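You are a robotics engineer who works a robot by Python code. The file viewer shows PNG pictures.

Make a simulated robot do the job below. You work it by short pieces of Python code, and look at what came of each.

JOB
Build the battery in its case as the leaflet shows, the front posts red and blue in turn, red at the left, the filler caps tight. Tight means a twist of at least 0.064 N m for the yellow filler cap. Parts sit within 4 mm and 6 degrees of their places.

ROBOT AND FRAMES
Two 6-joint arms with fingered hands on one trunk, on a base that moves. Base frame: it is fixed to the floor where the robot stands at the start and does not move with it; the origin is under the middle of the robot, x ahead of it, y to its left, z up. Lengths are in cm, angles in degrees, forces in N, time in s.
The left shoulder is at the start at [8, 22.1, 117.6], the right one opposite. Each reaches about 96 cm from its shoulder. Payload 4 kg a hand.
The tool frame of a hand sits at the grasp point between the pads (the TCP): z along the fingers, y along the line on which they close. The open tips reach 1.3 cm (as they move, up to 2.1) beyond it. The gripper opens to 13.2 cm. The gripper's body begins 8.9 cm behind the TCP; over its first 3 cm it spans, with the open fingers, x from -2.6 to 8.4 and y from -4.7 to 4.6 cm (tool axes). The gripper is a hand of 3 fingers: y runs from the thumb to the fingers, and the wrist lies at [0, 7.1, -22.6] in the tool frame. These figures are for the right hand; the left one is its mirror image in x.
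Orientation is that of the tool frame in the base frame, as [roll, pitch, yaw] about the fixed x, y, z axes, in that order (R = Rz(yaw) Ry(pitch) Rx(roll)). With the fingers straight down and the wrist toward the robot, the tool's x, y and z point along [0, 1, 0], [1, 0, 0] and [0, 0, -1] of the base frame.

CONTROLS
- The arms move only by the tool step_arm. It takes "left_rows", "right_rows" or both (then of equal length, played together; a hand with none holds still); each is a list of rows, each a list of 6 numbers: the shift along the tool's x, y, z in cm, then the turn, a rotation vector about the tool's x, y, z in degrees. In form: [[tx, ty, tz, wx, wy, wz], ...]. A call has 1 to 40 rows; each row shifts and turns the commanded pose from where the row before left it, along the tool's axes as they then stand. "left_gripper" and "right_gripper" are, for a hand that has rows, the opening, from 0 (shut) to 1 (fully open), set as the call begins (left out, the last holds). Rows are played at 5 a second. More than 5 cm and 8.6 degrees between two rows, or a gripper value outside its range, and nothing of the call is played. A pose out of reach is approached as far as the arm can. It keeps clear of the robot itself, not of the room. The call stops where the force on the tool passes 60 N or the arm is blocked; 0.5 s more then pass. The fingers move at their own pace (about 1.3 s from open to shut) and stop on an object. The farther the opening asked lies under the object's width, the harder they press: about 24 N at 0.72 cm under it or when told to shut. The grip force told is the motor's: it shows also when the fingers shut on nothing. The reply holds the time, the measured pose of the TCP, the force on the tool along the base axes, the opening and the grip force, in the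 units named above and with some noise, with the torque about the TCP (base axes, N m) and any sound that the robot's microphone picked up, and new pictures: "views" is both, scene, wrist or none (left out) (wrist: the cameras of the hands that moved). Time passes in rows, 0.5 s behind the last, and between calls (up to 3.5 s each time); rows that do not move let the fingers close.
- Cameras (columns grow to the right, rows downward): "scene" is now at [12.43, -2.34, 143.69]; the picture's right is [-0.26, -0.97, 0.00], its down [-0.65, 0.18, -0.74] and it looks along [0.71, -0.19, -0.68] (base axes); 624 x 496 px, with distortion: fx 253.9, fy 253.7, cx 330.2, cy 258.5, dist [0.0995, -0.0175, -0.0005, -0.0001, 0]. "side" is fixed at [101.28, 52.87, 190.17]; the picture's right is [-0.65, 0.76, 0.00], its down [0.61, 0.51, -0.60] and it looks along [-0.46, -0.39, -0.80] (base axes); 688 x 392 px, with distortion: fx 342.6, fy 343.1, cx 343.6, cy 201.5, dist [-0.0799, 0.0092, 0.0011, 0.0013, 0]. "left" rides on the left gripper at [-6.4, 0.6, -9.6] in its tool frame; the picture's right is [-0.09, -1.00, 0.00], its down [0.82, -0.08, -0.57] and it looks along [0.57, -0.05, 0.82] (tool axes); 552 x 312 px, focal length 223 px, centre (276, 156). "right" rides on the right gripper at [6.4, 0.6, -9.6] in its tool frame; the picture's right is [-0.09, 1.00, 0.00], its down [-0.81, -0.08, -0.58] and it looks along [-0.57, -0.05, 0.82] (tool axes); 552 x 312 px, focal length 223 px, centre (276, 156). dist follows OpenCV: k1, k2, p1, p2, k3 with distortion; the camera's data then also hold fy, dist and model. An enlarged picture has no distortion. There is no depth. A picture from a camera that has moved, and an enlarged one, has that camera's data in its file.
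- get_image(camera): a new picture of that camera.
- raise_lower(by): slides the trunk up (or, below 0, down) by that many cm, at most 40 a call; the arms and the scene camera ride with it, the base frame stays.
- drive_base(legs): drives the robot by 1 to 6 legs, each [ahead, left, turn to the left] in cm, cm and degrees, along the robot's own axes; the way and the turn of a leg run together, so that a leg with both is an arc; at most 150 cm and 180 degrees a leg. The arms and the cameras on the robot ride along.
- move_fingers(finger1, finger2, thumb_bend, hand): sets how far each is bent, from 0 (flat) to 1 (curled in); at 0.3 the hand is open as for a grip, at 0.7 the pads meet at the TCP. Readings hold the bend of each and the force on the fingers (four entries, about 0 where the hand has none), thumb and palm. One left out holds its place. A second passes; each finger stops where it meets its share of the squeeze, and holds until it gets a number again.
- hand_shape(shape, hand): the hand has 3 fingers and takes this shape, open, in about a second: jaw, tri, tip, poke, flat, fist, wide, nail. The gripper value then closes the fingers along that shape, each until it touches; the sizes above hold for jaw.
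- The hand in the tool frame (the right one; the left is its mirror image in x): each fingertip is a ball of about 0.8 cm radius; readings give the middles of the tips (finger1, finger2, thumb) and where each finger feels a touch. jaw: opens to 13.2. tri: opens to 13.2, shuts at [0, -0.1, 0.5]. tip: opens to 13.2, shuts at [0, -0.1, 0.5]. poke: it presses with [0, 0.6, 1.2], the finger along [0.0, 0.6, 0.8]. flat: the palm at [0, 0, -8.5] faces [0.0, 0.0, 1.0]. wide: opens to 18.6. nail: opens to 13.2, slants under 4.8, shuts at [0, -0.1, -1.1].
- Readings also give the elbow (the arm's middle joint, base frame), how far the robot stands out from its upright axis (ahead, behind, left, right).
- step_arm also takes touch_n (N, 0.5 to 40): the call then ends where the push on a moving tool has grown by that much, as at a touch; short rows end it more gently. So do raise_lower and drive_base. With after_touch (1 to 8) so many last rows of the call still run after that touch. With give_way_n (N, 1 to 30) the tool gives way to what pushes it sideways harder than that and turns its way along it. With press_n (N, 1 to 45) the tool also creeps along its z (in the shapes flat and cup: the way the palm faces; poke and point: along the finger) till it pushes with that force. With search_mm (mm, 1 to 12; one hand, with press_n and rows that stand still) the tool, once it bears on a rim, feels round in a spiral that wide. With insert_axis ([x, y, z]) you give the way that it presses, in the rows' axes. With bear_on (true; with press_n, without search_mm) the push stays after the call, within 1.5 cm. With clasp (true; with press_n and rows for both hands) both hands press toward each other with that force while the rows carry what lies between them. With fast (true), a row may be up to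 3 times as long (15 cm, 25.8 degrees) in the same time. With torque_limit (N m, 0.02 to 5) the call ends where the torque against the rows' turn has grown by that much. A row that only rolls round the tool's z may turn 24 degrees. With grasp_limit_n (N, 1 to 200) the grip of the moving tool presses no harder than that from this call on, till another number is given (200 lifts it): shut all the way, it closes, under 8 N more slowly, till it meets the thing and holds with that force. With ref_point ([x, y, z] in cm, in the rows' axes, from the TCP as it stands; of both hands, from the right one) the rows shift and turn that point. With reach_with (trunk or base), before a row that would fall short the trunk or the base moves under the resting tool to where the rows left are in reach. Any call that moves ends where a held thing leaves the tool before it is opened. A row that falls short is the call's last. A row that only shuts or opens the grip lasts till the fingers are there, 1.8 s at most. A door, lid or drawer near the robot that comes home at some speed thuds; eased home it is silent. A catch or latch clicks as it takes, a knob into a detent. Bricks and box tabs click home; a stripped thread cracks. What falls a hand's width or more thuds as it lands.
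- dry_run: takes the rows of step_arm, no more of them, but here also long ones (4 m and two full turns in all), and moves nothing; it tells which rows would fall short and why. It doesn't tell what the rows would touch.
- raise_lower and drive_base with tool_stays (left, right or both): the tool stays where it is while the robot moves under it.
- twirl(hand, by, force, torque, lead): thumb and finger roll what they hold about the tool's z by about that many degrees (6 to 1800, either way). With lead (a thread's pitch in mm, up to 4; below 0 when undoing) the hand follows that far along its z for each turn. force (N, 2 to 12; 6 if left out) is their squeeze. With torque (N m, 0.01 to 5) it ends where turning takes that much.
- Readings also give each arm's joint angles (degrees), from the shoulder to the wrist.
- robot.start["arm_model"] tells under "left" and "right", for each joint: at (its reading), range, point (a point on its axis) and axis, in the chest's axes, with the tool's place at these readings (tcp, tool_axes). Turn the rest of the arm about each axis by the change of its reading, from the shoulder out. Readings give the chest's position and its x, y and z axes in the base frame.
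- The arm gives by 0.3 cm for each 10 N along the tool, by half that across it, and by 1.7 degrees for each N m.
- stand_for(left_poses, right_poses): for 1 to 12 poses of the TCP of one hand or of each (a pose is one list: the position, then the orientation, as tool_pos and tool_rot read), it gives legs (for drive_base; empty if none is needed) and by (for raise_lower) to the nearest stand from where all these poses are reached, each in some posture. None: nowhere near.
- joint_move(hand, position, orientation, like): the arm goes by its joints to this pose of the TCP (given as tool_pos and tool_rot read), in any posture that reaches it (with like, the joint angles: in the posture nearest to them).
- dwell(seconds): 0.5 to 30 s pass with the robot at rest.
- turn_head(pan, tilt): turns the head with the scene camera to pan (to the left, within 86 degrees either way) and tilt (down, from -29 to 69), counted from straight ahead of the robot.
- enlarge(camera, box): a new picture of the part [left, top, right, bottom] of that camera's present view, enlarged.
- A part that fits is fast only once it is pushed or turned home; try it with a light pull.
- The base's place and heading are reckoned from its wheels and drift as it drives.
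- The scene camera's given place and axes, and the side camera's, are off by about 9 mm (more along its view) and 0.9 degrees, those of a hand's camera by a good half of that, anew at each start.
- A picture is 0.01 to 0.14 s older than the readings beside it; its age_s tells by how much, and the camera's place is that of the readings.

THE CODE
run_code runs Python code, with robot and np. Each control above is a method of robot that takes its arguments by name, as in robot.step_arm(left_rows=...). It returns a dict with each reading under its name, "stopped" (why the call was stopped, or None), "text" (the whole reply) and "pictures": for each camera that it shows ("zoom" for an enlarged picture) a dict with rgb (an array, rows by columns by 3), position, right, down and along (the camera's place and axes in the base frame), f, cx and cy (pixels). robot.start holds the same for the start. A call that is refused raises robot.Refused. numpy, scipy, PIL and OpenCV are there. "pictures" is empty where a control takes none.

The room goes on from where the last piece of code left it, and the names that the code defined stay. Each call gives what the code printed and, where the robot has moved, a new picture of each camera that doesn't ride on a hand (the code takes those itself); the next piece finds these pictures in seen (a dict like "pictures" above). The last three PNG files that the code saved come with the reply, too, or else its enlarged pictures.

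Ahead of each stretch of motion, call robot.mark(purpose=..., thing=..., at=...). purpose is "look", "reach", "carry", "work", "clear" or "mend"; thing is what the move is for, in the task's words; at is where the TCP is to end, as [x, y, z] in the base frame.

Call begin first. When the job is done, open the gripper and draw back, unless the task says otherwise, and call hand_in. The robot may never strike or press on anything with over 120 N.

Request:
begin()

```text
The code runs in /workdir/runs/start0.
t: 0.0
left_tool_pos: [68.86, 44.31, 58.78]
left_tool_rot: [152.9, -9.5, 92.3]
left_wrist_force: [0.0, 1.2, -0.6]
left_moment: [0.01, -0.02, 0.0]
left_width: 13.19
left_grip_force: 0.0
left_shape: jaw
left_bend: [0.3, 0.3, 0.3]
left_finger forces: [0.1, 0.1, 0.1, 0.1, 0.0, 0.1]
left_fingertips: [[-1.21, 7.29, 0.5], [1.19, 7.47, 0.52], [0.07, -7.47, 0.35]]
left_joint angles: [17.8, 38.6, 0.0, 42.9, -12.3, -91.5, -13.7]
left_elbow: [33.37, 30.01, 90.59]
right_tool_pos: [26.31, -21.6, 122.9]
right_tool_rot: [-179.9, 0.1, 90.1]
right_wrist_force: [0.6, -0.1, 0.1]
right_moment: [0.0, 0.0, 0.0]
right_width: 13.2
right_grip_force: 0.1
right_shape: jaw
right_bend: [0.3, 0.3, 0.3]
right_finger forces: [0.1, 0.1, 0.0, 0.0, 0.0, 0.0]
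right_fingertips: [[1.27, 7.47, 0.48], [-1.23, 7.36, 0.52], [0.0, -7.51, 0.44]]
right_joint angles: [-1.1, 78.2, 0.0, 129.6, -0.8, 112.4, 0.6]
right_elbow: [45.23, -21.27, 113.58]
trunk travel left (down, up): [-42.8, 41.2]
robot x, y, heading: [-0.12, -0.0, -0.2]
stands out: [76.9, 29.0, 46.4, 29.3]
chest position: [0.35, 0.07, 117.64]
chest axes: [[1.0, 0.0, -0.0033], [0.0, 1.0, -0.0005], [0.0033, 0.0005, 1.0]]
head pan, tilt: [-15.1, 42.4]
at 0 s; pictures: scene, side
```

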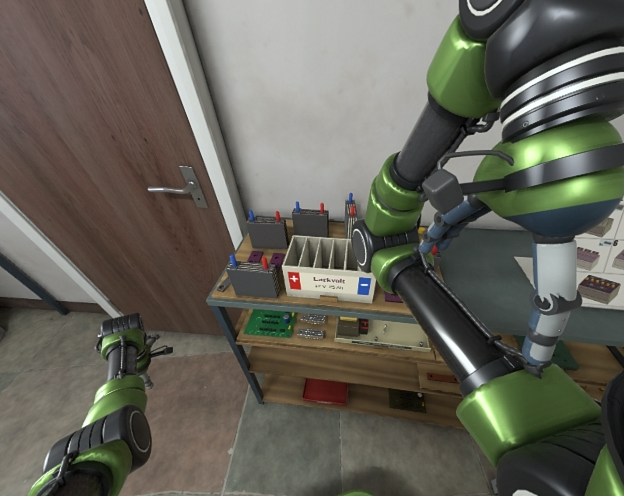

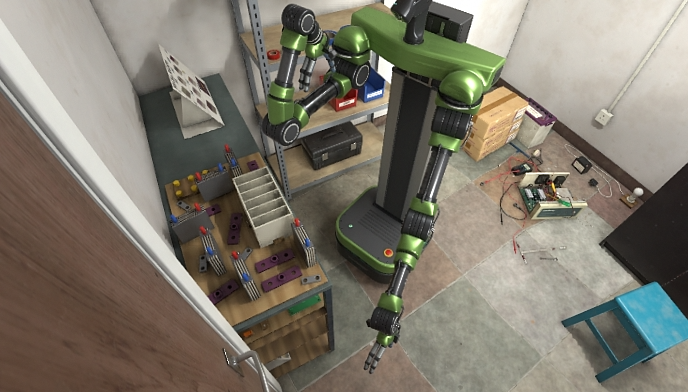

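```python
import numpy as np, cv2
from PIL import Image
print(robot.start.keys())
for k,v in robot.start['pictures'].items():
    print(k,{a:b for a,b in v.items() if a!='rgb'})
print(robot.start['arm_model'])
def sv(p,name):
    Image.fromarray(np.asarray(p['rgb']).astype(np.uint8)).save(name)
r=robot.enlarge(camera='side',box=[150,130,330,320]); z1=r['pictures']['zoom']; sv(z1,'a.png')
print({a:b for a,b in z1.items() if a!='rgb'}, z1['rgb'].shape)
r=robot.enlarge(camera='scene',box=[200,180,400,340]); z2=r['pictures']['zoom']; sv(z2,'b.png')
r=robot.enlarge(camera='scene',box=[500,200,624,320]); z3=r['pictures']['zoom']; sv(z3,'c.png')
```

```text
dict_keys(['stopped', 'text', 't', 'left_tool_pos', 'left_tool_rot', 'left_wrist_force', 'left_moment', 'left_width', 'left_grip_force', 'left_shape', 'left_bend', 'left_finger forces', 'left_fingertips', 'left_joint angles', 'left_elbow', 'right_tool_pos', 'right_tool_rot', 'right_wrist_force', 'right_moment', 'right_width', 'right_grip_force', 'right_shape', 'right_bend', 'right_finger forces', 'right_fingertips', 'right_joint angles', 'right_elbow', 'trunk travel left (down, up)', 'robot x, y, heading', 'stands out', 'chest position', 'chest axes', 'head pan, tilt', 'pictures', 'arm_model'])
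scene {'position': array([ 12.43,  -2.34, 143.69]), 'right': array([-0.2606, -0.9654,  0.0014]), 'down': array([-0.6529,  0.1752, -0.7369]), 'along': array([ 0.7112, -0.1929, -0.676 ]), 'f': 253.9, 'cx': 330.2, 'cy': 258.5, 'fy': 253.7, 'dist': array([ 0.0995, -0.0175, -0.0005, -0.0001,  0.    ]), 'model': 'radial', 'age_s': 0.018}
right {'position': array([ 26.96, -15.12, 132.66]), 'right': array([ 0.9958, -0.0911, -0.0022]), 'down': array([-0.0733, -0.8153,  0.5743]), 'along': array([-0.054 , -0.5717, -0.8187]), 'f': 222.9, 'cx': 276.0, 'cy': 156.0, 'age_s': 0.038}
left {'position': array([65.33, 36.57, 66.37]), 'right': array([-0.8854, -0.0519, -0.4619]), 'down': array([-0.3573,  0.7117,  0.6048]), 'along': array([ 0.2973,  0.7005, -0.6487]), 'f': 222.9, 'cx': 276.0, 'cy': 156.0, 'age_s': 0.04}
side {'position': array([101.28,  52.87, 190.17]), 'right': array([-0.646 ,  0.7633,  0.    ]), 'down': array([ 0.6083,  0.5148, -0.6041]), 'along': array([-0.4611, -0.3902, -0.7969]), 'f': 342.6, 'cx': 343.6, 'cy': 201.5, 'fy': 343.1, 'dist': array([-0.0799,  0.0092,  0.0011,  0.0013,  0.    ]), 'model': 'radial', 'age_s': 0.047}
{'left': {'at': [17.79, 38.59, 0.0, 42.95, -12.3, -91.48, -13.68], 'range': [[-107.0, 107.0], [-66.0, 124.0], [0.0, 0.0], [2.0, 147.0], [-164.0, 164.0], [-115.0, 115.0], [-172.0, 172.0]], 'point': [[7.58, 22.01, 10.41], [7.61, 22.02, 0.05], [14.33, 24.17, -8.72], [32.8, 30.09, -26.8], [42.59, 33.23, -32.13], [64.51, 40.26, -35.48], [62.95, 41.32, -42.22]], 'axis': [[-0.0033, -0.0005, 1.0], [0.3055, -0.9522, 0.0005], [0.0, 0.0, 0.0], [0.3055, -0.9522, 0.0005], [-0.9423, -0.3022, 0.1439], [0.2693, -0.9398, -0.2104], [0.2231, -0.1516, 0.9629]], 'slides': [False, False, False, False, False, False, False], 'tcp': [68.49, 44.25, -58.44], 'tool_axes': [[-0.0401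, 0.9856, 0.1645], [0.8895, -0.0398, 0.4552], [0.4552, 0.1646, -0.8751]]}, 'right': {'at': [-1.11, 78.18, 0.0, 129.56, -0.76, 112.39, 0.56], 'range': [[-107.0, 107.0], [-66.0, 124.0], [0.0, 0.0], [2.0, 147.0], [-164.0, 164.0], [-115.0, 115.0], [-172.0, 172.0]], 'point': [[7.58, -22.15, 10.39], [7.61, -22.15, 0.03], [18.63, -21.93, -2.24], [45.1, -21.42, -3.82], [43.33, -21.46, 7.63], [32.44, -21.68, 28.18], [27.97, -21.68, 22.79]], 'axis': [[0.0033, 0.0005, -1.0], [0.0193, -0.9998, -0.0005], [0.0, 0.0, 0.0], [0.0193, -0.9998, -0.0005], [-0.4683, -0.0095, 0.8835], [0.0075, -0.9999, -0.0067], [-0.6385, 0.0004, -0.7696]], 'slides': [False, False, False, False, False, False, False], 'tcp': [25.49, -21.67, 5.58], 'tool_axes': [[0.0, 1.0, 0.0005], [1.0, 0.0, 0.0055], [0.0055, 0.0005, -1.0]]}}
{'position': array([101.28,  52.87, 190.17]), 'right': array([-0.646 ,  0.7633,  0.    ]), 'down': array([ 0.6083,  0.5148, -0.6041]), 'along': array([-0.4611, -0.3902, -0.7969]), 'f': 677.6, 'cx': 556.2, 'cy': 146.0, 'age_s': 0.047} (389, 688, 3)
at 0 s; pictures: a.png, b.png, c.png
```

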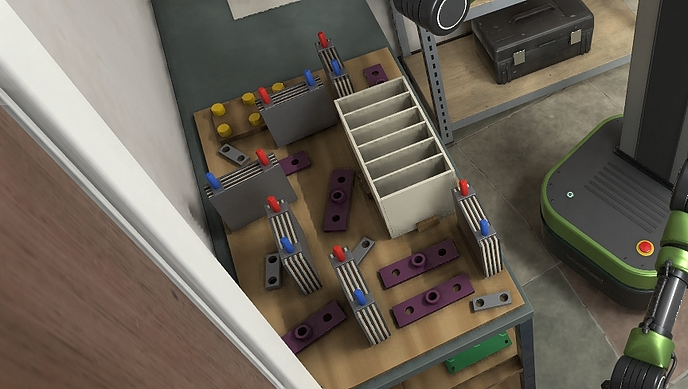

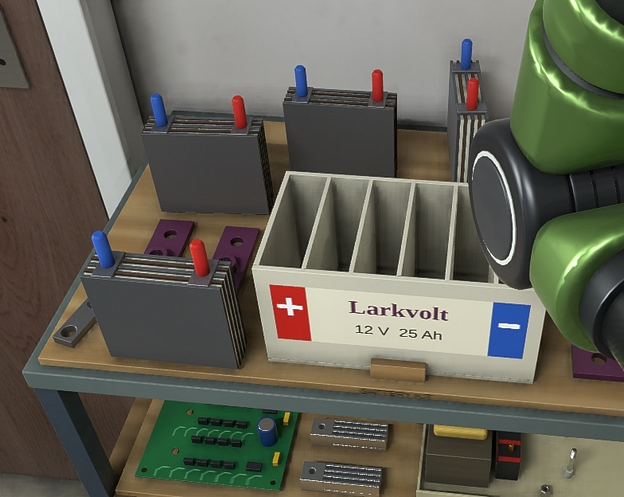

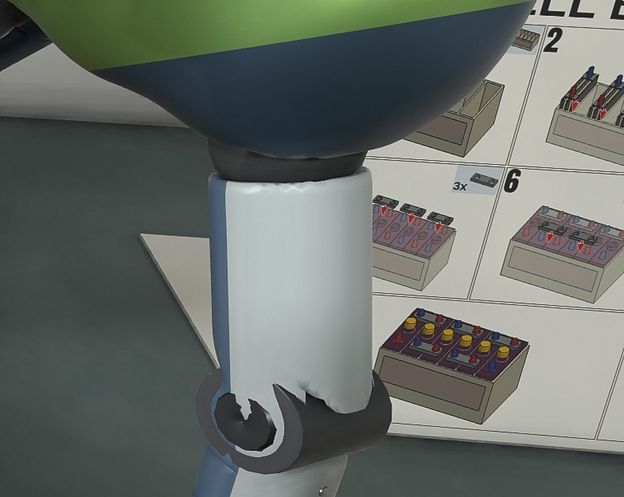

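```python
r=robot.enlarge(camera='side',box=[150,35,240,145]); sv(r['pictures']['zoom'],'a.png')
r=robot.get_image(camera='right'); sv(r['pictures']['right'],'b.png')
r=robot.get_image(camera='left'); sv(r['pictures']['left'],'c.png')
```

```text
at 0 s; pictures: a.png, b.png, c.png
```

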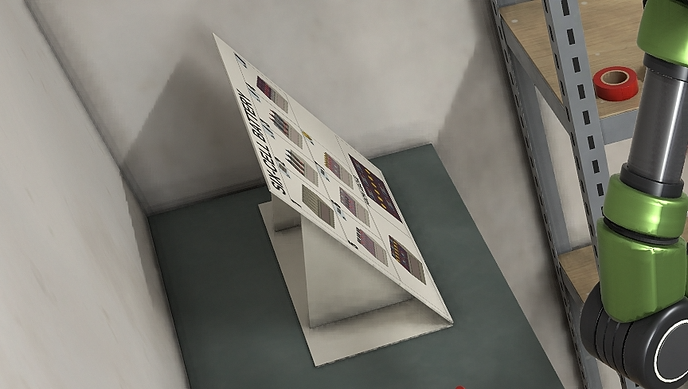

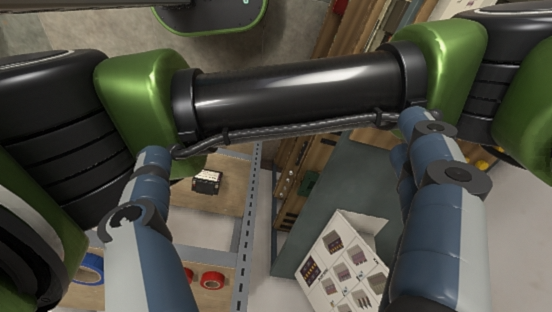

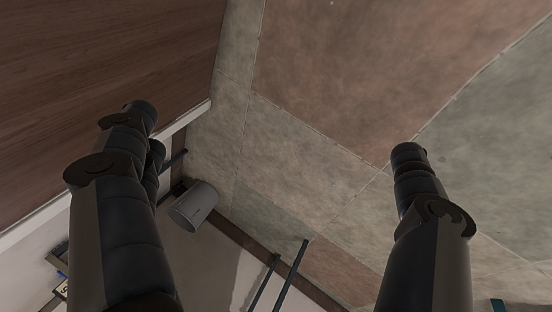

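```python
r=robot.enlarge(camera='right',box=[280,200,410,312]); sv(r['pictures']['zoom'],'a.png')
r=robot.enlarge(camera='side',box=[160,200,260,310]); z4=r['pictures']['zoom']; sv(z4,'b.png')
r=robot.enlarge(camera='side',box=[160,135,270,235]); z5=r['pictures']['zoom']; sv(z5,'c.png')
```

```text
at 0 s; pictures: a.png, b.png, c.png
```

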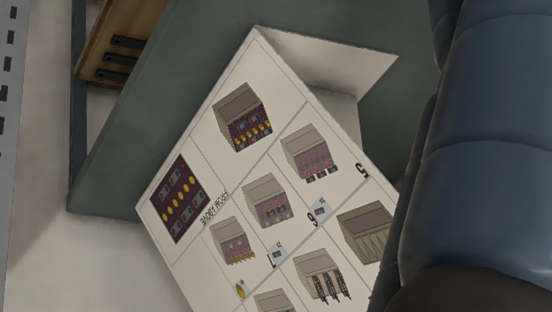

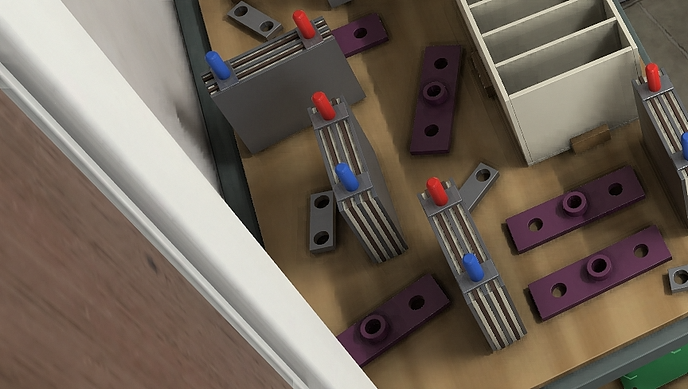

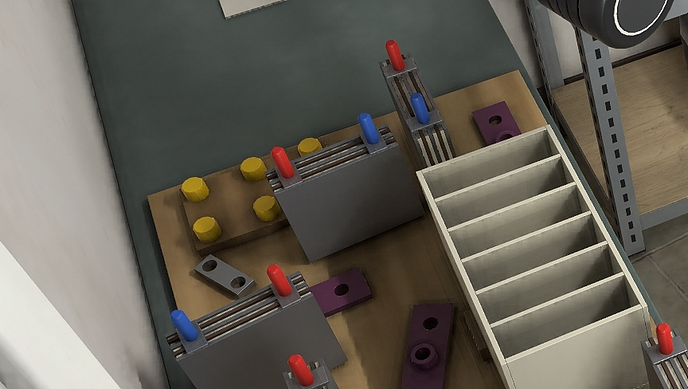

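```python
from scipy.spatial.transform import Rotation as Rot
from scipy.optimize import least_squares
def ray(p,u,v):
    f=p['f']; fy=p.get('fy',f)
    if 'dist' in p and p['dist'] is not None:
        K=np.array([[f,0,p['cx']],[0,fy,p['cy']],[0,0,1.]])
        x,y=cv2.undistortPoints(np.array([[[u,v]]],float),K,np.array(p['dist'],float))[0,0]
    else:
        x=(u-p['cx'])/f; y=(v-p['cy'])/fy
    d=x*np.array(p['right'])+y*np.array(p['down'])+np.array(p['along'])
    return np.array(p['position'],float),d/np.linalg.norm(d)
def onz(p,u,v,z):
    o,d=ray(p,u,v); return o+d*(z-o[2])/d[2]
def tri(*obs):
    A=np.zeros((3,3));b=np.zeros(3);rs=[]
    for p,u,v in obs:
        o,d=ray(p,u,v); M=np.eye(3)-np.outer(d,d); A+=M;b+=M@o; rs.append((o,M))
    X=np.linalg.solve(A,b)
    return X,[round(float(np.linalg.norm(M@(X-o))),2) for o,M in rs]
def proj(p,X):
    X=np.asarray(X,float)-p['position']
    c=np.array([X@p['right'],X@p['down'],X@p['along']])
    x,y=c[0]/c[2],c[1]/c[2]
    if 'dist' in p and p['dist'] is not None:
        k1,k2,p1,p2,k3=p['dist']; r2=x*x+y*y; s=1+k1*r2+k2*r2*r2+k3*r2**3
        x,y=x*s+2*p1*x*y+p2*(r2+2*x*x), y*s+p1*(r2+2*y*y)+2*p2*x*y
    return np.array([p['f']*x+p['cx'],p.get('fy',p['f'])*y+p['cy']])
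np.set_printoptions(precision=2,suppress=True,linewidth=150)
pts={'case FL top':((254,265),(455,168)),'case BL top':((287,172),(380,200)),
'p1 blue':((98,234),(483,222)),'p1 red':((196,242),(463,182)),
'p2 blue':((156,96),(358,292)),'p2 red':((237,98),(336,248)),
'p3 blue':((300,67),(284,239)),'p3 red':((377,71),(270,198)),
'p4 blue':((467,41),(209,175)),'p4 red':((473,80),(260,151)),
'shelf corner':((39,356),(524,299)),'case FL bot':((267,361),(453,214))}
for k,(a,b) in pts.items():
    print(k,tri((z2,*a),(z1,*b)))
```

```text
case FL top (array([62.  , -2.79, 97.13]), [0.1, 0.1])
case BL top (array([74.3 , -7.57, 96.95]), [0.02, 0.02])
p1 blue (array([67.21,  9.24, 99.06]), [0.09, 0.09])
p1 red (array([63.94,  1.46, 99.1 ]), [0.02, 0.02])
p2 blue (array([87.45,  3.68, 99.34]), [0.04, 0.04])
p2 red (array([84.94, -4.39, 99.36]), [0.09, 0.09])
p3 blue (array([ 89.1 , -11.62,  99.51]), [0.03, 0.03])
p3 red (array([ 86.06, -19.44,  99.54]), [0.02, 0.02])
p4 blue (array([ 89.82, -30.84,  99.52]), [0.03, 0.03])
p4 red (array([ 81.57, -28.7 ,  99.52]), [0.09, 0.09])
shelf corner (array([68.14, 18.05, 84.88]), [0.19, 0.19])
case FL bot (array([63.53, -3.11, 83.35]), [0.65, 0.65])
at 0 s; pictures: none, as the robot has not moved
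```

```python
AM=robot.start['arm_model']
def fk(hand,q,full=False):
    m=AM[hand]; T=np.eye(4); pts=[]
    for i in range(7):
        a=np.array(m['axis'][i],float); p=np.array(m['point'][i],float)
        pts.append((T@np.r_[p,1])[:3])
        if np.linalg.norm(a)<.5: continue
        R=Rot.from_rotvec(a/np.linalg.norm(a)*np.radians(q[i]-m['at'][i])).as_matrix()
        M=np.eye(4);M[:3,:3]=R;M[:3,3]=p-R@p; T=T@M
    T0=np.eye(4); A=np.array(m['tool_axes']).T; u,s,vt=np.linalg.svd(A); T0[:3,:3]=u@vt; T0[:3,3]=m['tcp']
    T=T@T0
    return (T,np.array(pts)) if full else T
IDX=[0,1,3,4,5,6]
def ik(hand,Tc,q0):
    m=AM[hand]; lo=np.array([m['range'][i][0] for i in IDX]);hi=np.array([m['range'][i][1] for i in IDX])
    def res(x):
        q=np.zeros(7);q[IDX]=x;T=fk(hand,q)
        return np.r_[T[:3,3]-Tc[:3,3],30*Rot.from_matrix(T[:3,:3].T@Tc[:3,:3]).as_rotvec()]
    s=least_squares(res,np.clip(np.array(q0,float)[IDX],lo+.1,hi-.1),bounds=(lo,hi),max_nfev=60)
    q=np.zeros(7);q[IDX]=s.x
    return q,np.linalg.norm(s.fun)
def RT(R,p):
    T=np.eye(4);T[:3,:3]=R;T[:3,3]=p;return T
def rpy(a): return Rot.from_euler('xyz',a,degrees=True).as_matrix()
def down(ydir):
    "fingers straight down, tool y pointing along azimuth ydir"
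    a=np.radians(ydir); y=np.array([np.cos(a),np.sin(a),0]); z=np.array([0,0,-1.]); return np.c_[np.cross(y,z),y,z]
for hand,sg in (('right',-1),):
  for dz in (-20,-35,-50):
    for dx in (45,60,72):
      for yd in (180,135,90,45,0,-45,-90,-135):
        best=None
        for q0 in ([0,40,0,60,0,40,0],[0,40,0,60,0,60,150],[0,40,0,60,0,60,-150],[0,40,0,60,60,60,90],[0,40,0,60,-60,60,-90]):
            q,e=ik(hand,RT(down(yd),[dx,sg*10,dz]),q0)
            if best is None or e<best[1]-1e-3: best=(q,e)
            if e<1e-3: break
        print(hand,dz,dx,yd,best[0][IDX].round(0),round(best[1],2), fk(hand,best[0],True)[1][3].round(0))
```

```text
right -20 45 180 [-23.  21. 140. 162. 115.   8.] 5.73 [ 24. -15. -33.]
right -20 45 135 [-30.  22. 133. 126. 115.  30.] 9.05 [ 23. -13. -33.]
right -20 45 90 [-30.  22. 127. 103. 115.  50.] 17.96 [ 23. -13. -33.]
right -20 45 45 [-34.  52. 145.  25. 115.   8.] 26.09 [ 34.  -4. -20.]
right -20 45 0 [ -6.  54. 146. -17. 115.  -6.] 26.63 [ 40. -19. -19.]
right -20 45 -45 [ -6.  23. 126. -98. 115. -52.] 20.27 [ 26. -20. -33.]
right -20 45 -90 [  -5.   22.  132. -120.  115.  -35.] 10.36 [ 25. -21. -33.]
right -20 45 -135 [ -11.   22.  139. -154.  115.  -12.] 6.02 [ 25. -19. -33.]
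right -20 60 180 [ -15.   41.  111.  -10. -112. -172.] 0.21 [ 34. -15. -26.]
right -20 60 135 [-20.  42. 103. 138. 115.  35.] 2.66 [ 34. -12. -25.]
right -20 60 90 [-20.  43.  92. 121. 115.  65.] 12.69 [ 34. -12. -25.]
right -20 60 45 [-14.  86.   2. 156. 115. 136.] 16.35 [ 44. -13.   1.]
right -20 60 0 [ -13.   85.    2. -164.  115. -157.] 18.6 [ 44. -14.   1.]
right -20 60 -45 [  -7.   43.   87. -120.  115.  -79.] 18.21 [ 36. -18. -25.]
right -20 60 -90 [  -5.   43.   98. -128.  115.  -48.] 6.15 [ 36. -20. -25.]
right -20 60 -135 [  -9.   42.  109. -155.  114.  -19.] 0.0 [ 35. -18. -25.]
right -20 72 180 [ -12.   53.   83.   -8.  -97. -172.] 0.0 [ 39. -15. -20.]
right -20 72 135 [-16.  57.  74. 144. 106.  43.] 0.0 [ 40. -13. -17.]
right -20 72 90 [-16.  77.  30. 137. 115.  89.] 3.43 [ 44. -12.  -4.]
right -20 72 45 [-13.  89.   2. 156. 115. 138.] 6.93 [ 44. -14.   3.]
right -20 72 0 [  -9.   88.    2. -164.  115. -162.] 10.97 [ 45. -16.   2.]
right -20 72 -45 [  -6.   90.    2. -146.  115. -119.] 2.48 [ 45. -18.   4.]
right -20 72 -90 [  -5.   61.   65. -135.  114.  -62.] 0.0 [ 42. -19. -15.]
right -20 72 -135 [  -7.   54.   80. -156.  100.  -27.] 0.0 [ 40. -18. -19.]
right -35 45 180 [ -22.    7.  134.  -14. -103. -166.] 0.0 [ 15. -19. -37.]
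right -35 45 135 [-28.  11. 127. 137. 115.  45.] 1.01 [ 17. -17. -36.]
right -35 45 90 [-23.   6. 122. 131. 115.  80.] 11.88 [ 15. -19. -37.]
right -35 45 45 [-16.  -6. 123. 154. 115. 131.] 22.41 [  7. -22. -38.]
right -35 45 0 [ -21.   -9.  124. -162.  115. -146.] 23.7 [  6. -23. -38.]
right -35 45 -45 [ -14.    4.  121. -133.  115.  -88.] 14.25 [ 14. -21. -37.]
right -35 45 -90 [  -8.   10.  126. -134.  115.  -52.] 2.87 [ 18. -21. -36.]
right -35 45 -135 [ -12.    7.  133. -159.  105.  -20.] 0.0 [ 16. -20. -37.]
right -35 60 180 [ -15.   24.  108.  -10.  -93. -169.] 0.0 [ 26. -17. -33.]
right -35 60 135 [-20.  29. 100. 143. 106.  47.] 0.0 [ 28. -15. -31.]
right -35 60 90 [-19.  33.  86. 133. 115.  82.] 6.61 [ 30. -14. -29.]
right -35 60 45 [-16.  75.   2. 160. 115. 146.] 9.81 [ 43. -12.  -6.]
right -35 60 0 [ -11.   74.    2. -164.  115. -162.] 11.37 [ 44. -15.  -6.]
right -35 60 -45 [  -9.   37.   74. -137.  115. -100.] 11.84 [ 33. -18. -27.]
right -35 60 -90 [  -6.   32.   95. -136.  114.  -61.] 0.0 [ 30. -20. -30.]
right -35 60 -135 [  -9.   26.  105. -157.   97.  -27.] 0.0 [ 27. -19. -32.]
right -35 72 180 [ -12.   40.   80.   -8.  -81. -169.] 0.0 [ 34. -17. -26.]
right -35 72 135 [-16.  45.  70. 146.  93.  52.] 0.0 [ 36. -14. -24.]
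right -35 72 90 [-17.  56.  49. 138. 112.  93.] 0.0 [ 39. -13. -18.]
right -35 72 45 [-14.  78.   3. 158. 115. 146.] 0.54 [ 44. -13.  -4.]
right -35 72 0 [  -8.   78.    2. -164.  115. -165.] 5.57 [ 45. -17.  -4.]
right -35 72 -45 [  -6.   70.   20. -147.  115. -121.] 0.84 [ 44. -18.  -9.]
right -35 72 -90 [  -5.   50.   61. -139.  103.  -73.] 0.0 [ 39. -20. -21.]
right -35 72 -135 [  -7.   42.   76. -157.   85.  -33.] 0.0 [ 35. -19. -25.]
right -50 45 180 [ -22.   -6.  120.  -14.  -76. -159.] 0.0 [  7. -22. -38.]
right -50 45 135 [-28.  -0. 113. 142.  97.  62.] 0.0 [ 11. -20. -37.]
right -50 45 90 [-25.   4. 104. 139. 115.  97.] 4.07 [ 14. -19. -37.]
right -50 45 45 [-18.   1.  99. 159. 115. 142.] 13.66 [ 12. -21. -37.]
right -50 45 0 [ -18.    1.   98. -164.  115. -153.] 14.78 [ 12. -21. -37.]
right -50 45 -45 [ -13.    4.  103. -141.  115. -104.] 6.33 [ 14. -21. -37.]
right -50 45 -90 [  -8.    1.  112. -139.  103.  -69.] 0.0 [ 12. -21. -37.]
right -50 45 -135 [ -12.   -5.  119. -159.   79.  -30.] 0.0 [  8. -22. -38.]
right -50 60 180 [ -15.   15.   94.  -10.  -71. -165.] 0.0 [ 21. -19. -35.]
right -50 60 135 [-20.  20.  87. 144.  88.  60.] 0.0 [ 23. -17. -34.]
right -50 60 90 [-20.  29.  73. 139. 112.  98.] 0.0 [ 28. -15. -31.]
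right -50 60 45 [-17.  57.  18. 160. 115. 150.] 4.84 [ 40. -13. -17.]
right -50 60 0 [ -11.   60.   11. -164.  115. -165.] 6.26 [ 42. -16. -15.]
right -50 60 -45 [  -8.   34.   61. -145.  115. -116.] 3.01 [ 32. -19. -29.]
right -50 60 -90 [  -6.   24.   81. -140.   98.  -76.] 0.0 [ 26. -20. -33.]
right -50 60 -135 [  -9.   16.   92. -157.   76.  -35.] 0.0 [ 22. -20. -35.]
right -50 72 180 [ -12.   34.   65.   -9.  -60. -166.] 0.0 [ 31. -17. -29.]
right -50 72 135 [-16.  41.  53. 144.  75.  65.] 0.0 [ 34. -15. -26.]
right -50 72 90 [-17.  62.  12. -38. -88. -67.] 0.39 [ 41. -12. -14.]
right -50 72 45 [-14.  63.  12. 160. 106. 149.] 3.53 [ 42. -14. -14.]
right -50 72 0 [  -8.   59.   21. -164.  114. -166.] 6.71 [ 41. -17. -16.]
right -50 72 -45 [  -6.   62.   12. -150.   98. -131.] 2.27 [ 42. -19. -14.]
right -50 72 -90 [  -4.   48.   39. -140.   85.  -88.] 0.0 [ 38. -20. -22.]
right -50 72 -135 [  -7.   36.   60. -154.   66.  -42.] 0.0 [ 33. -19. -28.]
at 0 s; pictures: none, as the robot has not moved
```

```python
def projN(p,X):
    X=np.asarray(X,float)-p['position']
    c0=X@p['right'];c1=X@p['down'];c2=X@p['along']
    x,y=c0/c2,c1/c2
    if 'dist' in p and p['dist'] is not None:
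        k1,k2,p1,p2,k3=p['dist']; r2=x*x+y*y; s=1+k1*r2+k2*r2*r2+k3*r2**3
        x,y=x*s+2*p1*x*y+p2*(r2+2*x*x), y*s+p1*(r2+2*y*y)+2*p2*x*y
    return np.stack([p['f']*x+p['cx'],p.get('fy',p['f'])*y+p['cy']],-1)
def ortho(p,z,xr,yr,s=12,grid=5):
    H=int((xr[1]-xr[0])*s);W=int((yr[1]-yr[0])*s)
    xs=xr[1]-(np.arange(H)+.5)/s; ys=yr[1]-(np.arange(W)+.5)/s
    X=np.stack(np.broadcast_arrays(xs[:,None],ys[None,:],np.array(float(z))),-1)
    uv=projN(p,X).astype(np.float32)
    im=cv2.remap(np.ascontiguousarray(p['rgb']).astype(np.uint8),uv[...,0],uv[...,1],cv2.INTER_CUBIC)
    if grid:
        for x in np.arange(np.ceil(xr[0]/grid)*grid,xr[1],grid):
            r=int((xr[1]-x)*s); cv2.line(im,(0,r),(8,r),(255,255,0),1); cv2.putText(im,'%g'%x,(10,r+4),0,.4,(255,255,0),1)
            for y in np.arange(np.ceil(yr[0]/grid)*grid,yr[1],grid):
                cv2.circle(im,(int((yr[1]-y)*s),r),1,(0,255,255),-1)
        for y in np.arange(np.ceil(yr[0]/grid)*grid,yr[1],grid):
            c=int((yr[1]-y)*s); cv2.line(im,(c,0),(c,8),(255,255,0),1); cv2.putText(im,'%g'%y,(c-10,20),0,.4,(255,255,0),1)
    return im
Image.fromarray(ortho(z1,85.5,(35,110),(-65,25),11)).save('a.png')
```

```text
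at 0 s; pictures: a.png
```

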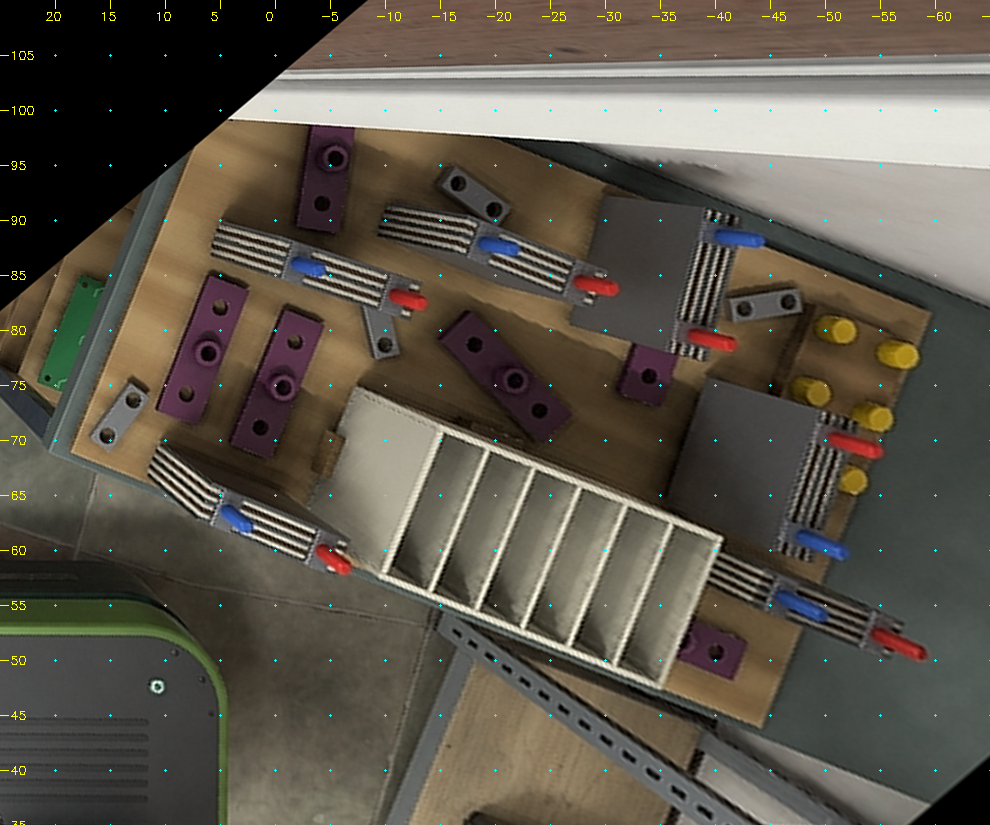

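```python
import time
r=robot.enlarge(camera='side',box=[335,300,425,385]); sv(r['pictures']['zoom'],'a.png')
r=robot.enlarge(camera='scene',box=[210,235,314,318]); z6=r['pictures']['zoom']; sv(z6,'b.png')
r=robot.enlarge(camera='side',box=[240,208,354,273]); z7=r['pictures']['zoom']; sv(z7,'c.png')
```

```text
at 0 s; pictures: a.png, b.png, c.png
```

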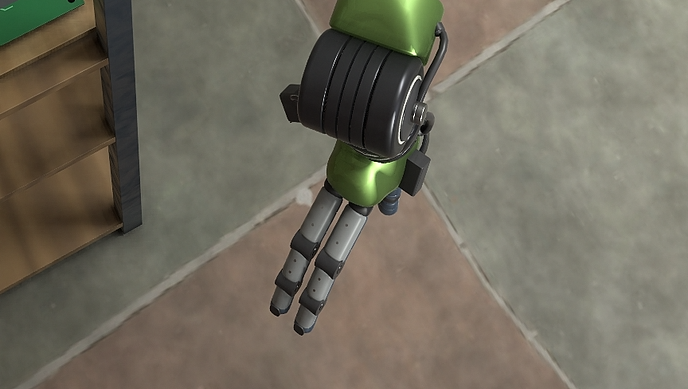

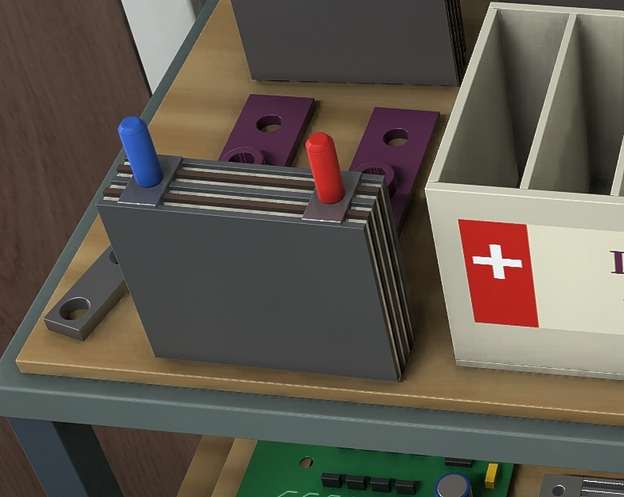

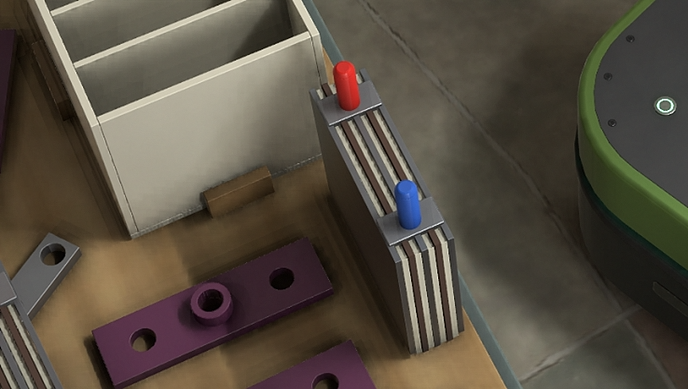

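```python
th=np.radians(-21); eu=np.array([np.cos(th),np.sin(th),0]); ev=np.array([-np.sin(th),np.cos(th),0])
def uvz(X): return np.array([X@eu,X@ev,X[2]])
pts={'case FL top':((426,183),(319,31)),'case BL top':((493,2),(97,117)),'case FL bot':((456,366),(338,150)),
'blue top':((132,118),(406,184)),'red top':((319,134),(344,64)),
'pack top FL':((98,205),(453,237)),'pack bot FL':((156,355),(464,333)),
'bridge blue FL':((120,202),(444,219)),'bridge blue FR':((158,206),(434,196)),
'cover hole near?':((396,137),(143,340)),'pack top BR':((385,176),(310,92))}
for k,(a,b) in pts.items():
    X,e=tri((z6,*a),(z7,*b)); print(k,uvz(X),e)
for k,a in {'c1':(93,332),'c2':(306,237),'c3':(331,288),'c4':(115,386),'h1':(143,340),'h2':(282,279)}.items(): print(k,uvz(onz(z7,*a,85.6)))
```

```text
case FL top [59.01 19.76 96.99] [0.05, 0.05]
case BL top [71.9  19.44 97.25] [0.0, 0.0]
case FL bot [59.19 19.75 84.34] [0.16, 0.16]
blue top [59.34 32.6  99.37] [0.01, 0.01]
red top [59.12 24.16 99.41] [0.02, 0.02]
pack top FL [57.78 34.53 95.43] [0.1, 0.1]
pack bot FL [57.96 34.66 84.71] [0.07, 0.07]
bridge blue FL [57.78 33.45 95.71] [0.08, 0.08]
bridge blue FR [57.7  31.78 95.63] [0.03, 0.03]
cover hole near? [74.24 26.63 85.37] [0.09, 0.09]
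pack top BR [60.83 22.3  95.44] [0.02, 0.02]
c1 [76.61 24.83 85.6 ]
c2 [63.55 24.99 85.6 ]
c3 [63.62 28.77 85.6 ]
c4 [76.67 28.59 85.6 ]
h1 [74.3  26.67 85.6 ]
h2 [65.87 26.87 85.6 ]
at 0 s; pictures: none, as the robot has not moved
```

```python
def seeds(hand,br):
    # br: 'A+','A-','B+','B-'
    return {'A+':[0,30,0,80,145,90,60],'A-':[0,30,0,80,-145,90,-60],'B+':[0,30,0,80,-35,-90,-120],'B-':[0,30,0,80,35,-90,120]}[br]
def margin(hand,q):
    m=AM[hand]; return min(min(q[i]-m['range'][i][0],m['range'][i][1]-q[i]) for i in IDX)
def test(hand,br,Ub,Vb,H,U,V,z,az):
    q,e=ik(hand,RT(down(az),[U-Ub-.4,V-Vb,z-H]),seeds(hand,br))
    return q,e
for hand,br in (('left','A+'),('left','A-'),('left','B+'),('left','B-')):
    for az in (90,135,160,200,225,270):
        q,e=test(hand,br,10,7.5,150,65,29.6,98,az); print(hand,br,az,q[IDX].round(0),round(e,2))
```

```text
left A+ 90 [-24.   3.  99. 164.  82. -58.] 27.75
left A+ 135 [-19.   0. 104. 164.  66. -17.] 17.58
left A+ 160 [-13.   1. 105. 164.  66.  -1.] 10.87
left A+ 200 [ -4.   4. 104. 164.  72.  24.] 0.18
left A+ 225 [ -7.   7. 101. 149.  82.  49.] 0.0
left A+ 270 [ -9.  15.  91. 138. 107.  86.] 0.0
left A- 90 [   9.   15.   90. -138.  108.  -86.] 0.0
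left A- 135 [   7.    7.  101. -149.   82.  -49.] 0.0
left A- 160 [   4.    4.  104. -164.   72.  -24.] 0.12
left A- 200 [  13.    1.  105. -164.   66.    1.] 10.81
left A- 225 [  19.    0.  104. -164.   66.   17.] 17.53
left A- 270 [  25.    3.   99. -164.   82.   58.] 27.71
left B+ 90 [   9.   15.   90. -138.  108.  -86.] 0.0
left B+ 135 [ -22.   -7.  107.  -19.  -53. -172.] 21.74
left B+ 160 [ -11.    1.  106.  -10.  -65. -172.] 11.51
left B+ 200 [  -3.    4.  104.  -16.  -72. -157.] 0.0
left B+ 225 [  -7.    7.  101.  -31.  -82. -131.] 0.0
left B+ 270 [  -9.   15.   91.  -42. -107.  -94.] 0.0
left B- 90 [   9.   15.   90.   42. -108.   94.] 0.0
left B- 135 [  7.   7. 101.  31. -82. 131.] 0.0
left B- 160 [  4.   4. 104.  16. -72. 157.] 0.0
left B- 200 [ 11.   1. 106.  10. -65. 172.] 11.46
left B- 225 [ 22.  -7. 107.  19. -53. 172.] 21.69
left B- 270 [ -9.  15.  91. 138. 107.  86.] 0.0
at 0 s; pictures: none, as the robot has not moved
```

```python
L=[('P1',59.2,28.4,98,270),('P1up',59.2,28.4,115,270),('P2',80.6,30.5,98,274),('P2up',80.6,30.5,115,274),('P4',90.7,2.9,98,186),('P4up',90.7,2.9,115,186),
('c1',65.5,17.5,98.5,180),('c1up',65.5,17.5,115,180),('c5',65.5,1.5,98.5,180),('c5up',65.5,1.5,115,180),('P5',77,-10,98,180),('C3',90.5,29,86,225),('L1',62,39,85.5,270),('L3',92,16,85.5,230),('C1',70,26.7,86,225)]
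Rr=[('P3',87.3,16.9,98,90),('P3up',87.3,16.9,115,90),('P6',67,-16,98,90),('P6up',67,-16,115,90),('c2',65.5,13.5,98.5,180),('c2up',65.5,13.5,115,180),('c6',65.5,-2.5,98.5,180),('c6up',65.5,-2.5,115,180),('P4',90.7,2.9,98,186),('P5',77,-10,98,180),('C6',61,-13,86,135),('cap',90,-24,88,150),('L4',92,-12,85.5,120)]
for Ub in (10,15,20):
  print('Ub',Ub)
  for hand,lst in (('left',L),('right',Rr)):
    for n,U,V,z,az in lst:
        s=''
        for H in (125,133,141,149,157):
            q,e=test(hand,'B+',Ub,7.5,H,U,V,z,az); s+=' %5s'%('ok%d'%margin(hand,q) if e<.05 else '%.1f'%e)
        print('  ',hand,'%5s'%n,s)
```

```text
Ub 10
   left    P1   11.0   7.2   3.1   ok2  ok12
   left  P1up   15.0  14.2  11.4   7.7   3.6
   left    P2    2.5   ok1   ok9  ok20   0.8
   left  P2up    6.0   5.5   2.9   ok0   ok8
   left    P4   ok22   0.1   1.6   3.9   6.9
   left  P4up    0.1  ok20  ok22  ok14   1.4
   left    c1    ok1   ok3   ok5   ok8  ok11
   left  c1up    7.0   2.7   ok0   ok3   ok5
   left    c5    ok9  ok17  ok22  ok26  ok32
   left  c5up    3.3   ok0   ok8  ok17  ok21
   left    P5   ok24  ok27  ok32  ok28   2.3
   left    C3   ok39  ok16   2.5   5.9  10.0
   left    L1    0.5   ok8  ok17  ok28  ok39
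   left    L3    1.5   3.4   5.9   9.2  13.2
   left    C1   ok16  ok27  ok37  ok49  ok49
   right    P3    5.8   6.4   7.8   9.7  12.3
   right  P3up    6.5   5.8   5.7   6.3   7.6
   right    P6    8.0   4.3   0.2   ok8  ok18
   right  P6up   13.1  11.3   8.4   4.8   0.8
   right    c2    ok9  ok17  ok22  ok26  ok32
   right  c2up    3.3   ok0   ok8  ok17  ok21
   right    c6    ok1   ok3   ok5   ok8  ok11
   right  c6up    7.0   2.7   ok1   ok3   ok5
   right    P4    ok0   ok1   ok2   1.2   4.3
   right    P5    2.4   2.0   1.5   0.9   0.4
   right    C6   ok11  ok23  ok34  ok45  ok56
   right   cap   ok17  ok22   0.6   3.9   7.9
   right    L4    0.7   2.6   5.2   8.4  12.4
Ub 15
   left    P1   12.1   8.1   4.0   ok0  ok10
   left  P1up   14.5  15.3  12.5   8.6   4.5
   left    P2    5.6   2.0   ok3  ok12  ok24
   left  P2up   10.9   8.8   6.0   2.5   ok2
   left    P4   ok19  ok22  ok27   0.2   3.3
   left  P4up   ok15  ok16  ok19  ok22  ok26
   left    c1    ok0   ok4   ok7  ok10  ok13
   left  c1up    9.7   5.0   ok0   ok4   ok7
   left    c5    ok4  ok14  ok23  ok28  ok34
   left  c5up    6.2   2.4   ok3  ok14  ok23
   left    P5   ok22  ok27  ok32  ok38  ok26
   left    C3   ok33  ok43  ok33   2.2   6.4
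   left    L1    1.3   ok6  ok16  ok27  ok37
   left    L3   ok32  ok22   2.3   5.6   9.7
   left    C1   ok13  ok24  ok35  ok46  ok58
   right    P3    2.4   3.1   4.4   6.5   9.1
   right  P3up    3.3   2.4   2.3   3.0   4.2
   right    P6    9.5   5.7   1.6   ok5  ok15
   right  P6up   14.2  12.8   9.9   6.2   2.1
   right    c2    ok4  ok14  ok23  ok29  ok34
   right  c2up    6.1   2.4   ok4  ok14  ok23
   right    c6    ok0   ok4   ok7  ok10  ok13
   right  c6up    9.7   5.0   ok0   ok4   ok7
   right    P4    ok0   ok1   ok2   ok4   0.6
   right    P5    2.4   1.9   1.4   0.8   0.3
   right    C6    ok9  ok21  ok33  ok44  ok55
   right   cap   ok14  ok18  ok23   0.1   4.3
   right    L4   ok29  ok33   1.4   4.8   8.9
Ub 20
   left    P1   12.8   8.6   4.5   0.4   ok9
   left  P1up   13.5  15.5  13.3   9.2   5.0
   left    P2    7.8   4.3   0.2   ok8  ok18
   left  P2up   13.0  11.1   8.2   4.7   0.7
   left    P4   ok18  ok21  ok25  ok30  ok17
   left  P4up   ok13  ok15  ok17  ok20  ok24
   left    c1    1.3   ok5   ok9  ok12  ok16
   left  c1up   12.0   7.0   1.7   ok5   ok8
   left    c5    ok0  ok11  ok22  ok31  ok38
   left  c5up    8.5   4.7   0.2  ok10  ok21
   left    P5   ok16  ok25  ok32  ok38  ok46
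   left    C3   ok27  ok36  ok48  ok34   3.0
   left    L1    1.6   ok6  ok16  ok26  ok37
   left    L3   ok24  ok33  ok33   2.2   6.3
   left    C1   ok10  ok22  ok33  ok44  ok55
   right    P3    0.9   ok3   1.2   3.3   6.0
   right  P3up    2.7   0.7   1.0   ok1   1.0
   right    P6   10.6   6.7   2.6   ok3  ok13
   right  P6up   14.5  13.9  11.1   7.2   3.1
   right    c2    ok0  ok11  ok22  ok32  ok38
   right  c2up    8.5   4.7   0.2  ok10  ok21
   right    c6    1.4   ok5   ok9  ok12  ok16
   right  c6up   12.0   7.0   1.7   ok5   ok9
   right    P4    ok0   ok1   ok2   ok4   ok7
   right    P5    2.4   1.8   1.2   0.6   0.2
   right    C6    ok7  ok17  ok28  ok41  ok54
   right   cap   ok12  ok15  ok19  ok25   0.7
   right    L4   ok22  ok31  ok41   1.2   5.4
at 0 s; pictures: none, as the robot has not moved
```

```python
S0=robot.start['pictures']['side']; C0=robot.start['pictures']['scene']
print('rack foot',uvz(onz(S0,291,198,0)))
print('table corner right near',uvz(onz(S0,220,74,84)), 'far',uvz(onz(S0,140,96,84)))
print('leaflet base',uvz(onz(S0,222,126,84)),uvz(onz(S0,185,138,84)))
print('table left near',uvz(onz(S0,331,286,84)))
print('base corners',[uvz(onz(S0,*p,25)) for p in ((336,230),(392,270),(437,235))])
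print('door handle',uvz(tri((C0,150,189),(S0,268,390))[0]), tri((C0,188,190),(S0,236,358)))
print('door bottom',uvz(onz(C0,230,340,0)),uvz(onz(C0,100,312,0)))
r=robot.enlarge(camera='side',box=[200,0,480,290]); sv(r['pictures']['zoom'],'a.png')
```

```text
rack foot [ 37.21 -61.23   0.  ]
table corner right near [ 54.54 -96.71  84.  ] far [ 98.33 -99.35  84.  ]
leaflet base [ 65.96 -52.23  84.  ] [ 83.68 -52.77  84.  ]
table left near [57.28 43.63 84.  ]
base corners [array([28.94, -8.36, 25.  ]), array([14.77, 27.83, 25.  ]), array([-19.56,  22.16,  25.  ])]
door handle [ 84.71  67.32 102.44] (array([103.32,  21.61, 101.33]), [1.35, 1.35])
door bottom [88.78 71.31  0.  ] [101.89 160.57   0.  ]
at 0 s; pictures: a.png
```

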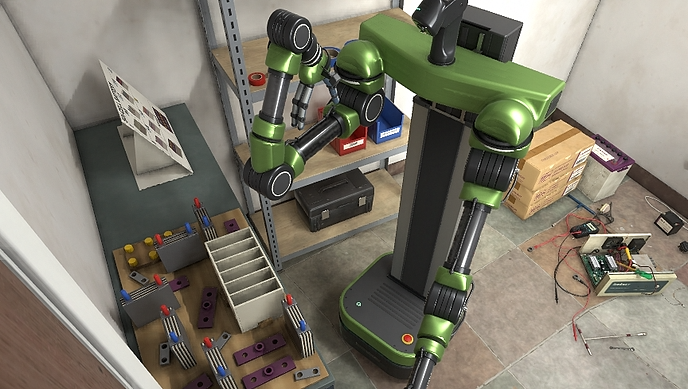

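```python
ST={k:v for k,v in robot.start.items()}
LOG=[]
def upd(r,show=True):
    for k,v in r.items():
        if k!='pictures': ST[k]=v
    LOG.append({k:v for k,v in r.items() if k!='pictures'})
    if r.get('stopped'): print('STOPPED:',r['stopped'])
    return r
def TT(hand,s=None):
    s=s or ST; return RT(rpy(s[hand+'_tool_rot']),s[hand+'_tool_pos'])
def chestT(s=None):
    s=s or ST; A=np.array(s['chest axes']).T; u,_,vt=np.linalg.svd(A); return RT(u@vt,s['chest position'])
def eul(R): return Rot.from_matrix(R).as_euler('xyz',degrees=True)
H=151
for hand,p,az in (('right',[48,-24,117],130),('left',[41,22,114],235)):
    q0=np.array(ST[hand+'_joint angles'])
    for br in ('B+','A+'):
        q,e=ik(hand,RT(down(az),np.array(p)-[.35,0,H]),seeds(hand,br)); print(hand,br,q.round(0),e)
        if br=='B+':
          for s in np.linspace(0,1,7):
            T,P=fk(hand,q0+(q-q0)*s,True); print('   ',T[:3,3]+[0,0,H],'elbow',P[3]+[0,0,H],'wrist',P[5]+[0,0,H])
```

```text
right B+ [  -6.   12.    0.  130.  -35. -112. -146.] 1.7859957945357466e-09
    [ 25.49 -21.67 156.57] elbow [ 45.1  -21.43 147.19] wrist [ 32.41 -21.68 179.18]
    [ 16.14 -15.59 165.03] elbow [ 43.65 -20.96 140.06] wrist [ 37.34 -21.19 173.89]
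    [ 23.13 -10.97 179.64] elbow [ 40.86 -20.6  133.33] wrist [ 41.15 -20.6  167.75]
    [ 45.19 -10.8  182.71] elbow [ 36.82 -20.39 127.27] wrist [ 43.69 -19.99 160.98]
    [ 65.21 -15.33 165.22] elbow [ 31.69 -20.37 122.09] wrist [ 44.89 -19.41 153.85]
    [ 66.15 -21.27 136.98] elbow [ 25.68 -20.57 117.99] wrist [ 44.69 -18.92 146.62]
    [ 47.65 -24.   117.  ] elbow [ 19.   -20.99 115.12] wrist [ 43.1  -18.58 139.56]
right A+ [ -6.  12.   0. 130. 145. 112.  34.] 2.0554645978624566e-09
left B+ [ -11.    0.    0.  138.  -40. -114. -138.] 1.6215998857949208e-11
    [68.46 44.25 92.54] elbow [ 32.8  30.1 124.2] wrist [ 64.51  40.27 115.5 ]
    [69.13 37.78 95.45] elbow [ 30.31  27.23 121.41] wrist [ 63.71  34.9  118.28]
    [67.02 31.72 98.7 ] elbow [ 27.24  24.81 118.99] wrist [ 61.22  29.63 121.52]
    [ 62.55  26.8  102.18] elbow [ 23.7   22.94 116.98] wrist [ 57.09  24.81 125.09]
    [ 56.3   23.44 105.89] elbow [ 19.8   21.69 115.39] wrist [ 51.45  20.77 128.87]
    [ 48.83  21.84 109.84] elbow [ 15.69  21.13 114.25] wrist [ 44.53  17.82 132.73]
    [ 40.65  22.   114.  ] elbow [ 11.5   21.29 113.57] wrist [ 36.6   16.21 136.56]
left A+ [-11.   0.   0. 138. 140. 114.  42.] 3.095639639564959e-11
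at 0 s; pictures: none, as the robot has not moved
```

```python
PICS={}
def snap(name,cam,box=None):
    r=robot.enlarge(camera=cam,box=[float(b) for b in box]) if box is not None else robot.get_image(camera=cam)
    p=r['pictures']['zoom' if box is not None else cam]; p=dict(p); p['cam']=cam
    p['st']={k:v for k,v in ST.items() if k not in('pictures','arm_model')}
    PICS[name]=p; return p
robot.mark(purpose='reach',thing='plate packs',at=[43,22,113])
r=upd(robot.raise_lower(by=33)); print(r['text'])
q,e=ik('right',RT(down(130),np.array([52,-24,115])-np.array(ST['chest position'])),seeds('right','B+')); print(q,e)
robot.mark(purpose='reach',thing='plate pack',at=[52,-24,115])
try:
    r=upd(robot.joint_move(hand='right',position=[52,-24,115],orientation=list(eul(down(130))),like=list(q))); print(r['text'])
except robot.Refused as ex: print('refused',ex)
```

```text
t: 4.5
left_tool_pos: [68.78, 44.27, 91.49]
left_tool_rot: [153.0, -9.4, 92.3]
left_wrist_force: [0.4, 0.0, -0.5]
left_moment: [0.0, -0.02, 0.0]
left_width: 13.19
left_grip_force: 0.1
left_shape: jaw
left_bend: [0.3, 0.3, 0.3]
left_finger forces: [0.1, 0.0, 0.0, 0.1, 0.0, 0.0]
left_fingertips: [[-1.21, 7.29, 0.5], [1.19, 7.47, 0.52], [0.07, -7.47, 0.35]]
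left_joint angles: [17.8, 38.5, 0.0, 42.9, -12.3, -91.4, -13.7]
left_elbow: [33.18, 30.22, 123.43]
right_tool_pos: [26.33, -21.54, 155.84]
right_tool_rot: [-179.9, 0.2, 90.1]
right_wrist_force: [0.6, 0.2, -0.5]
right_moment: [0.0, 0.0, -0.04]
right_width: 13.2
right_grip_force: 0.1
right_shape: jaw
right_bend: [0.3, 0.3, 0.3]
right_finger forces: [0.1, 0.0, 0.1, 0.1, 0.1, 0.0]
right_fingertips: [[1.27, 7.47, 0.48], [-1.23, 7.36, 0.52], [0.0, -7.51, 0.44]]
right_joint angles: [-1.2, 77.9, 0.0, 129.8, -0.8, 112.3, 0.6]
right_elbow: [45.78, -21.15, 146.59]
trunk travel left (down, up): [-75.8, 8.2]
robot x, y, heading: [-0.12, -0.0, -0.2]
stands out: [76.9, 29.0, 46.4, 29.3]
chest position: [0.55, 0.13, 150.64]
chest axes: [[1.0, 0.0, -0.0031], [0.0, 1.0, -0.0005], [0.0031, 0.0005, 1.0]]
head pan, tilt: [-15.1, 42.4]
[  -5.     14.47    0.    121.88  -33.54 -107.6  -143.77] 4.361728442575548e-13
t: 13.5
left_tool_pos: [68.86, 44.37, 91.56]
left_tool_rot: [153.0, -9.4, 92.3]
left_wrist_force: [0.6, -1.1, 1.1]
left_moment: [0.01, 0.02, 0.01]
left_width: 13.19
left_grip_force: 0.1
left_shape: jaw
left_bend: [0.3, 0.3, 0.3]
left_finger forces: [0.1, 0.0, 0.0, 0.0, 0.1, 0.0]
left_fingertips: [[-1.21, 7.29, 0.5], [1.19, 7.47, 0.52], [0.07, -7.47, 0.35]]
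left_joint angles: [17.8, 38.6, 0.0, 42.9, -12.3, -91.5, -13.7]
left_elbow: [33.29, 30.04, 123.68]
right_tool_pos: [51.98, -23.9, 114.96]
right_tool_rot: [-179.9, 0.3, -140.1]
right_wrist_force: [-0.6, 0.3, 0.7]
right_moment: [-0.01, -0.03, 0.0]
right_width: 13.2
right_grip_force: 0.1
right_shape: jaw
right_bend: [0.3, 0.3, 0.3]
right_finger forces: [0.0, 0.0, 0.1, 0.0, 0.0, 0.0]
right_fingertips: [[1.27, 7.47, 0.48], [-1.23, 7.36, 0.52], [0.0, -7.51, 0.44]]
right_joint angles: [-5.0, 14.4, 0.0, 122.6, -33.4, -107.7, -143.8]
right_elbow: [20.78, -21.06, 115.16]
trunk travel left (down, up): [-75.8, 8.2]
robot x, y, heading: [-0.12, -0.0, -0.2]
stands out: [76.9, 29.0, 46.5, 31.2]
chest position: [0.53, 0.15, 150.63]
chest axes: [[1.0, 0.0, -0.003], [0.0, 1.0, -0.0006], [0.003, 0.0006, 1.0]]
head pan, tilt: [-15.1, 42.4]
at 13 s; pictures: scene, side
```

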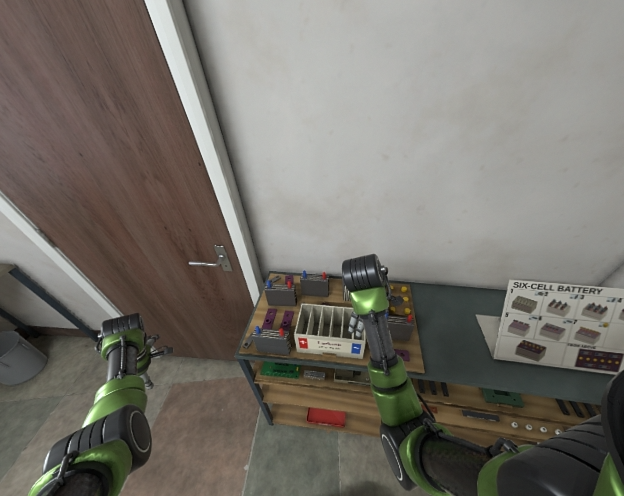

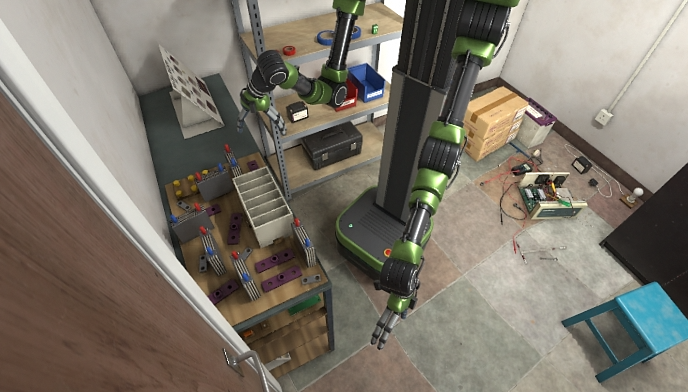

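```python
sv(snap('leaf','scene',[490,272,624,378]),'a.png')
sv(snap('R0','right'),'b.png')
sv(snap('sc1','scene',[235,255,430,400]),'c.png')
```

```text
at 13 s; pictures: a.png, b.png, c.png
```

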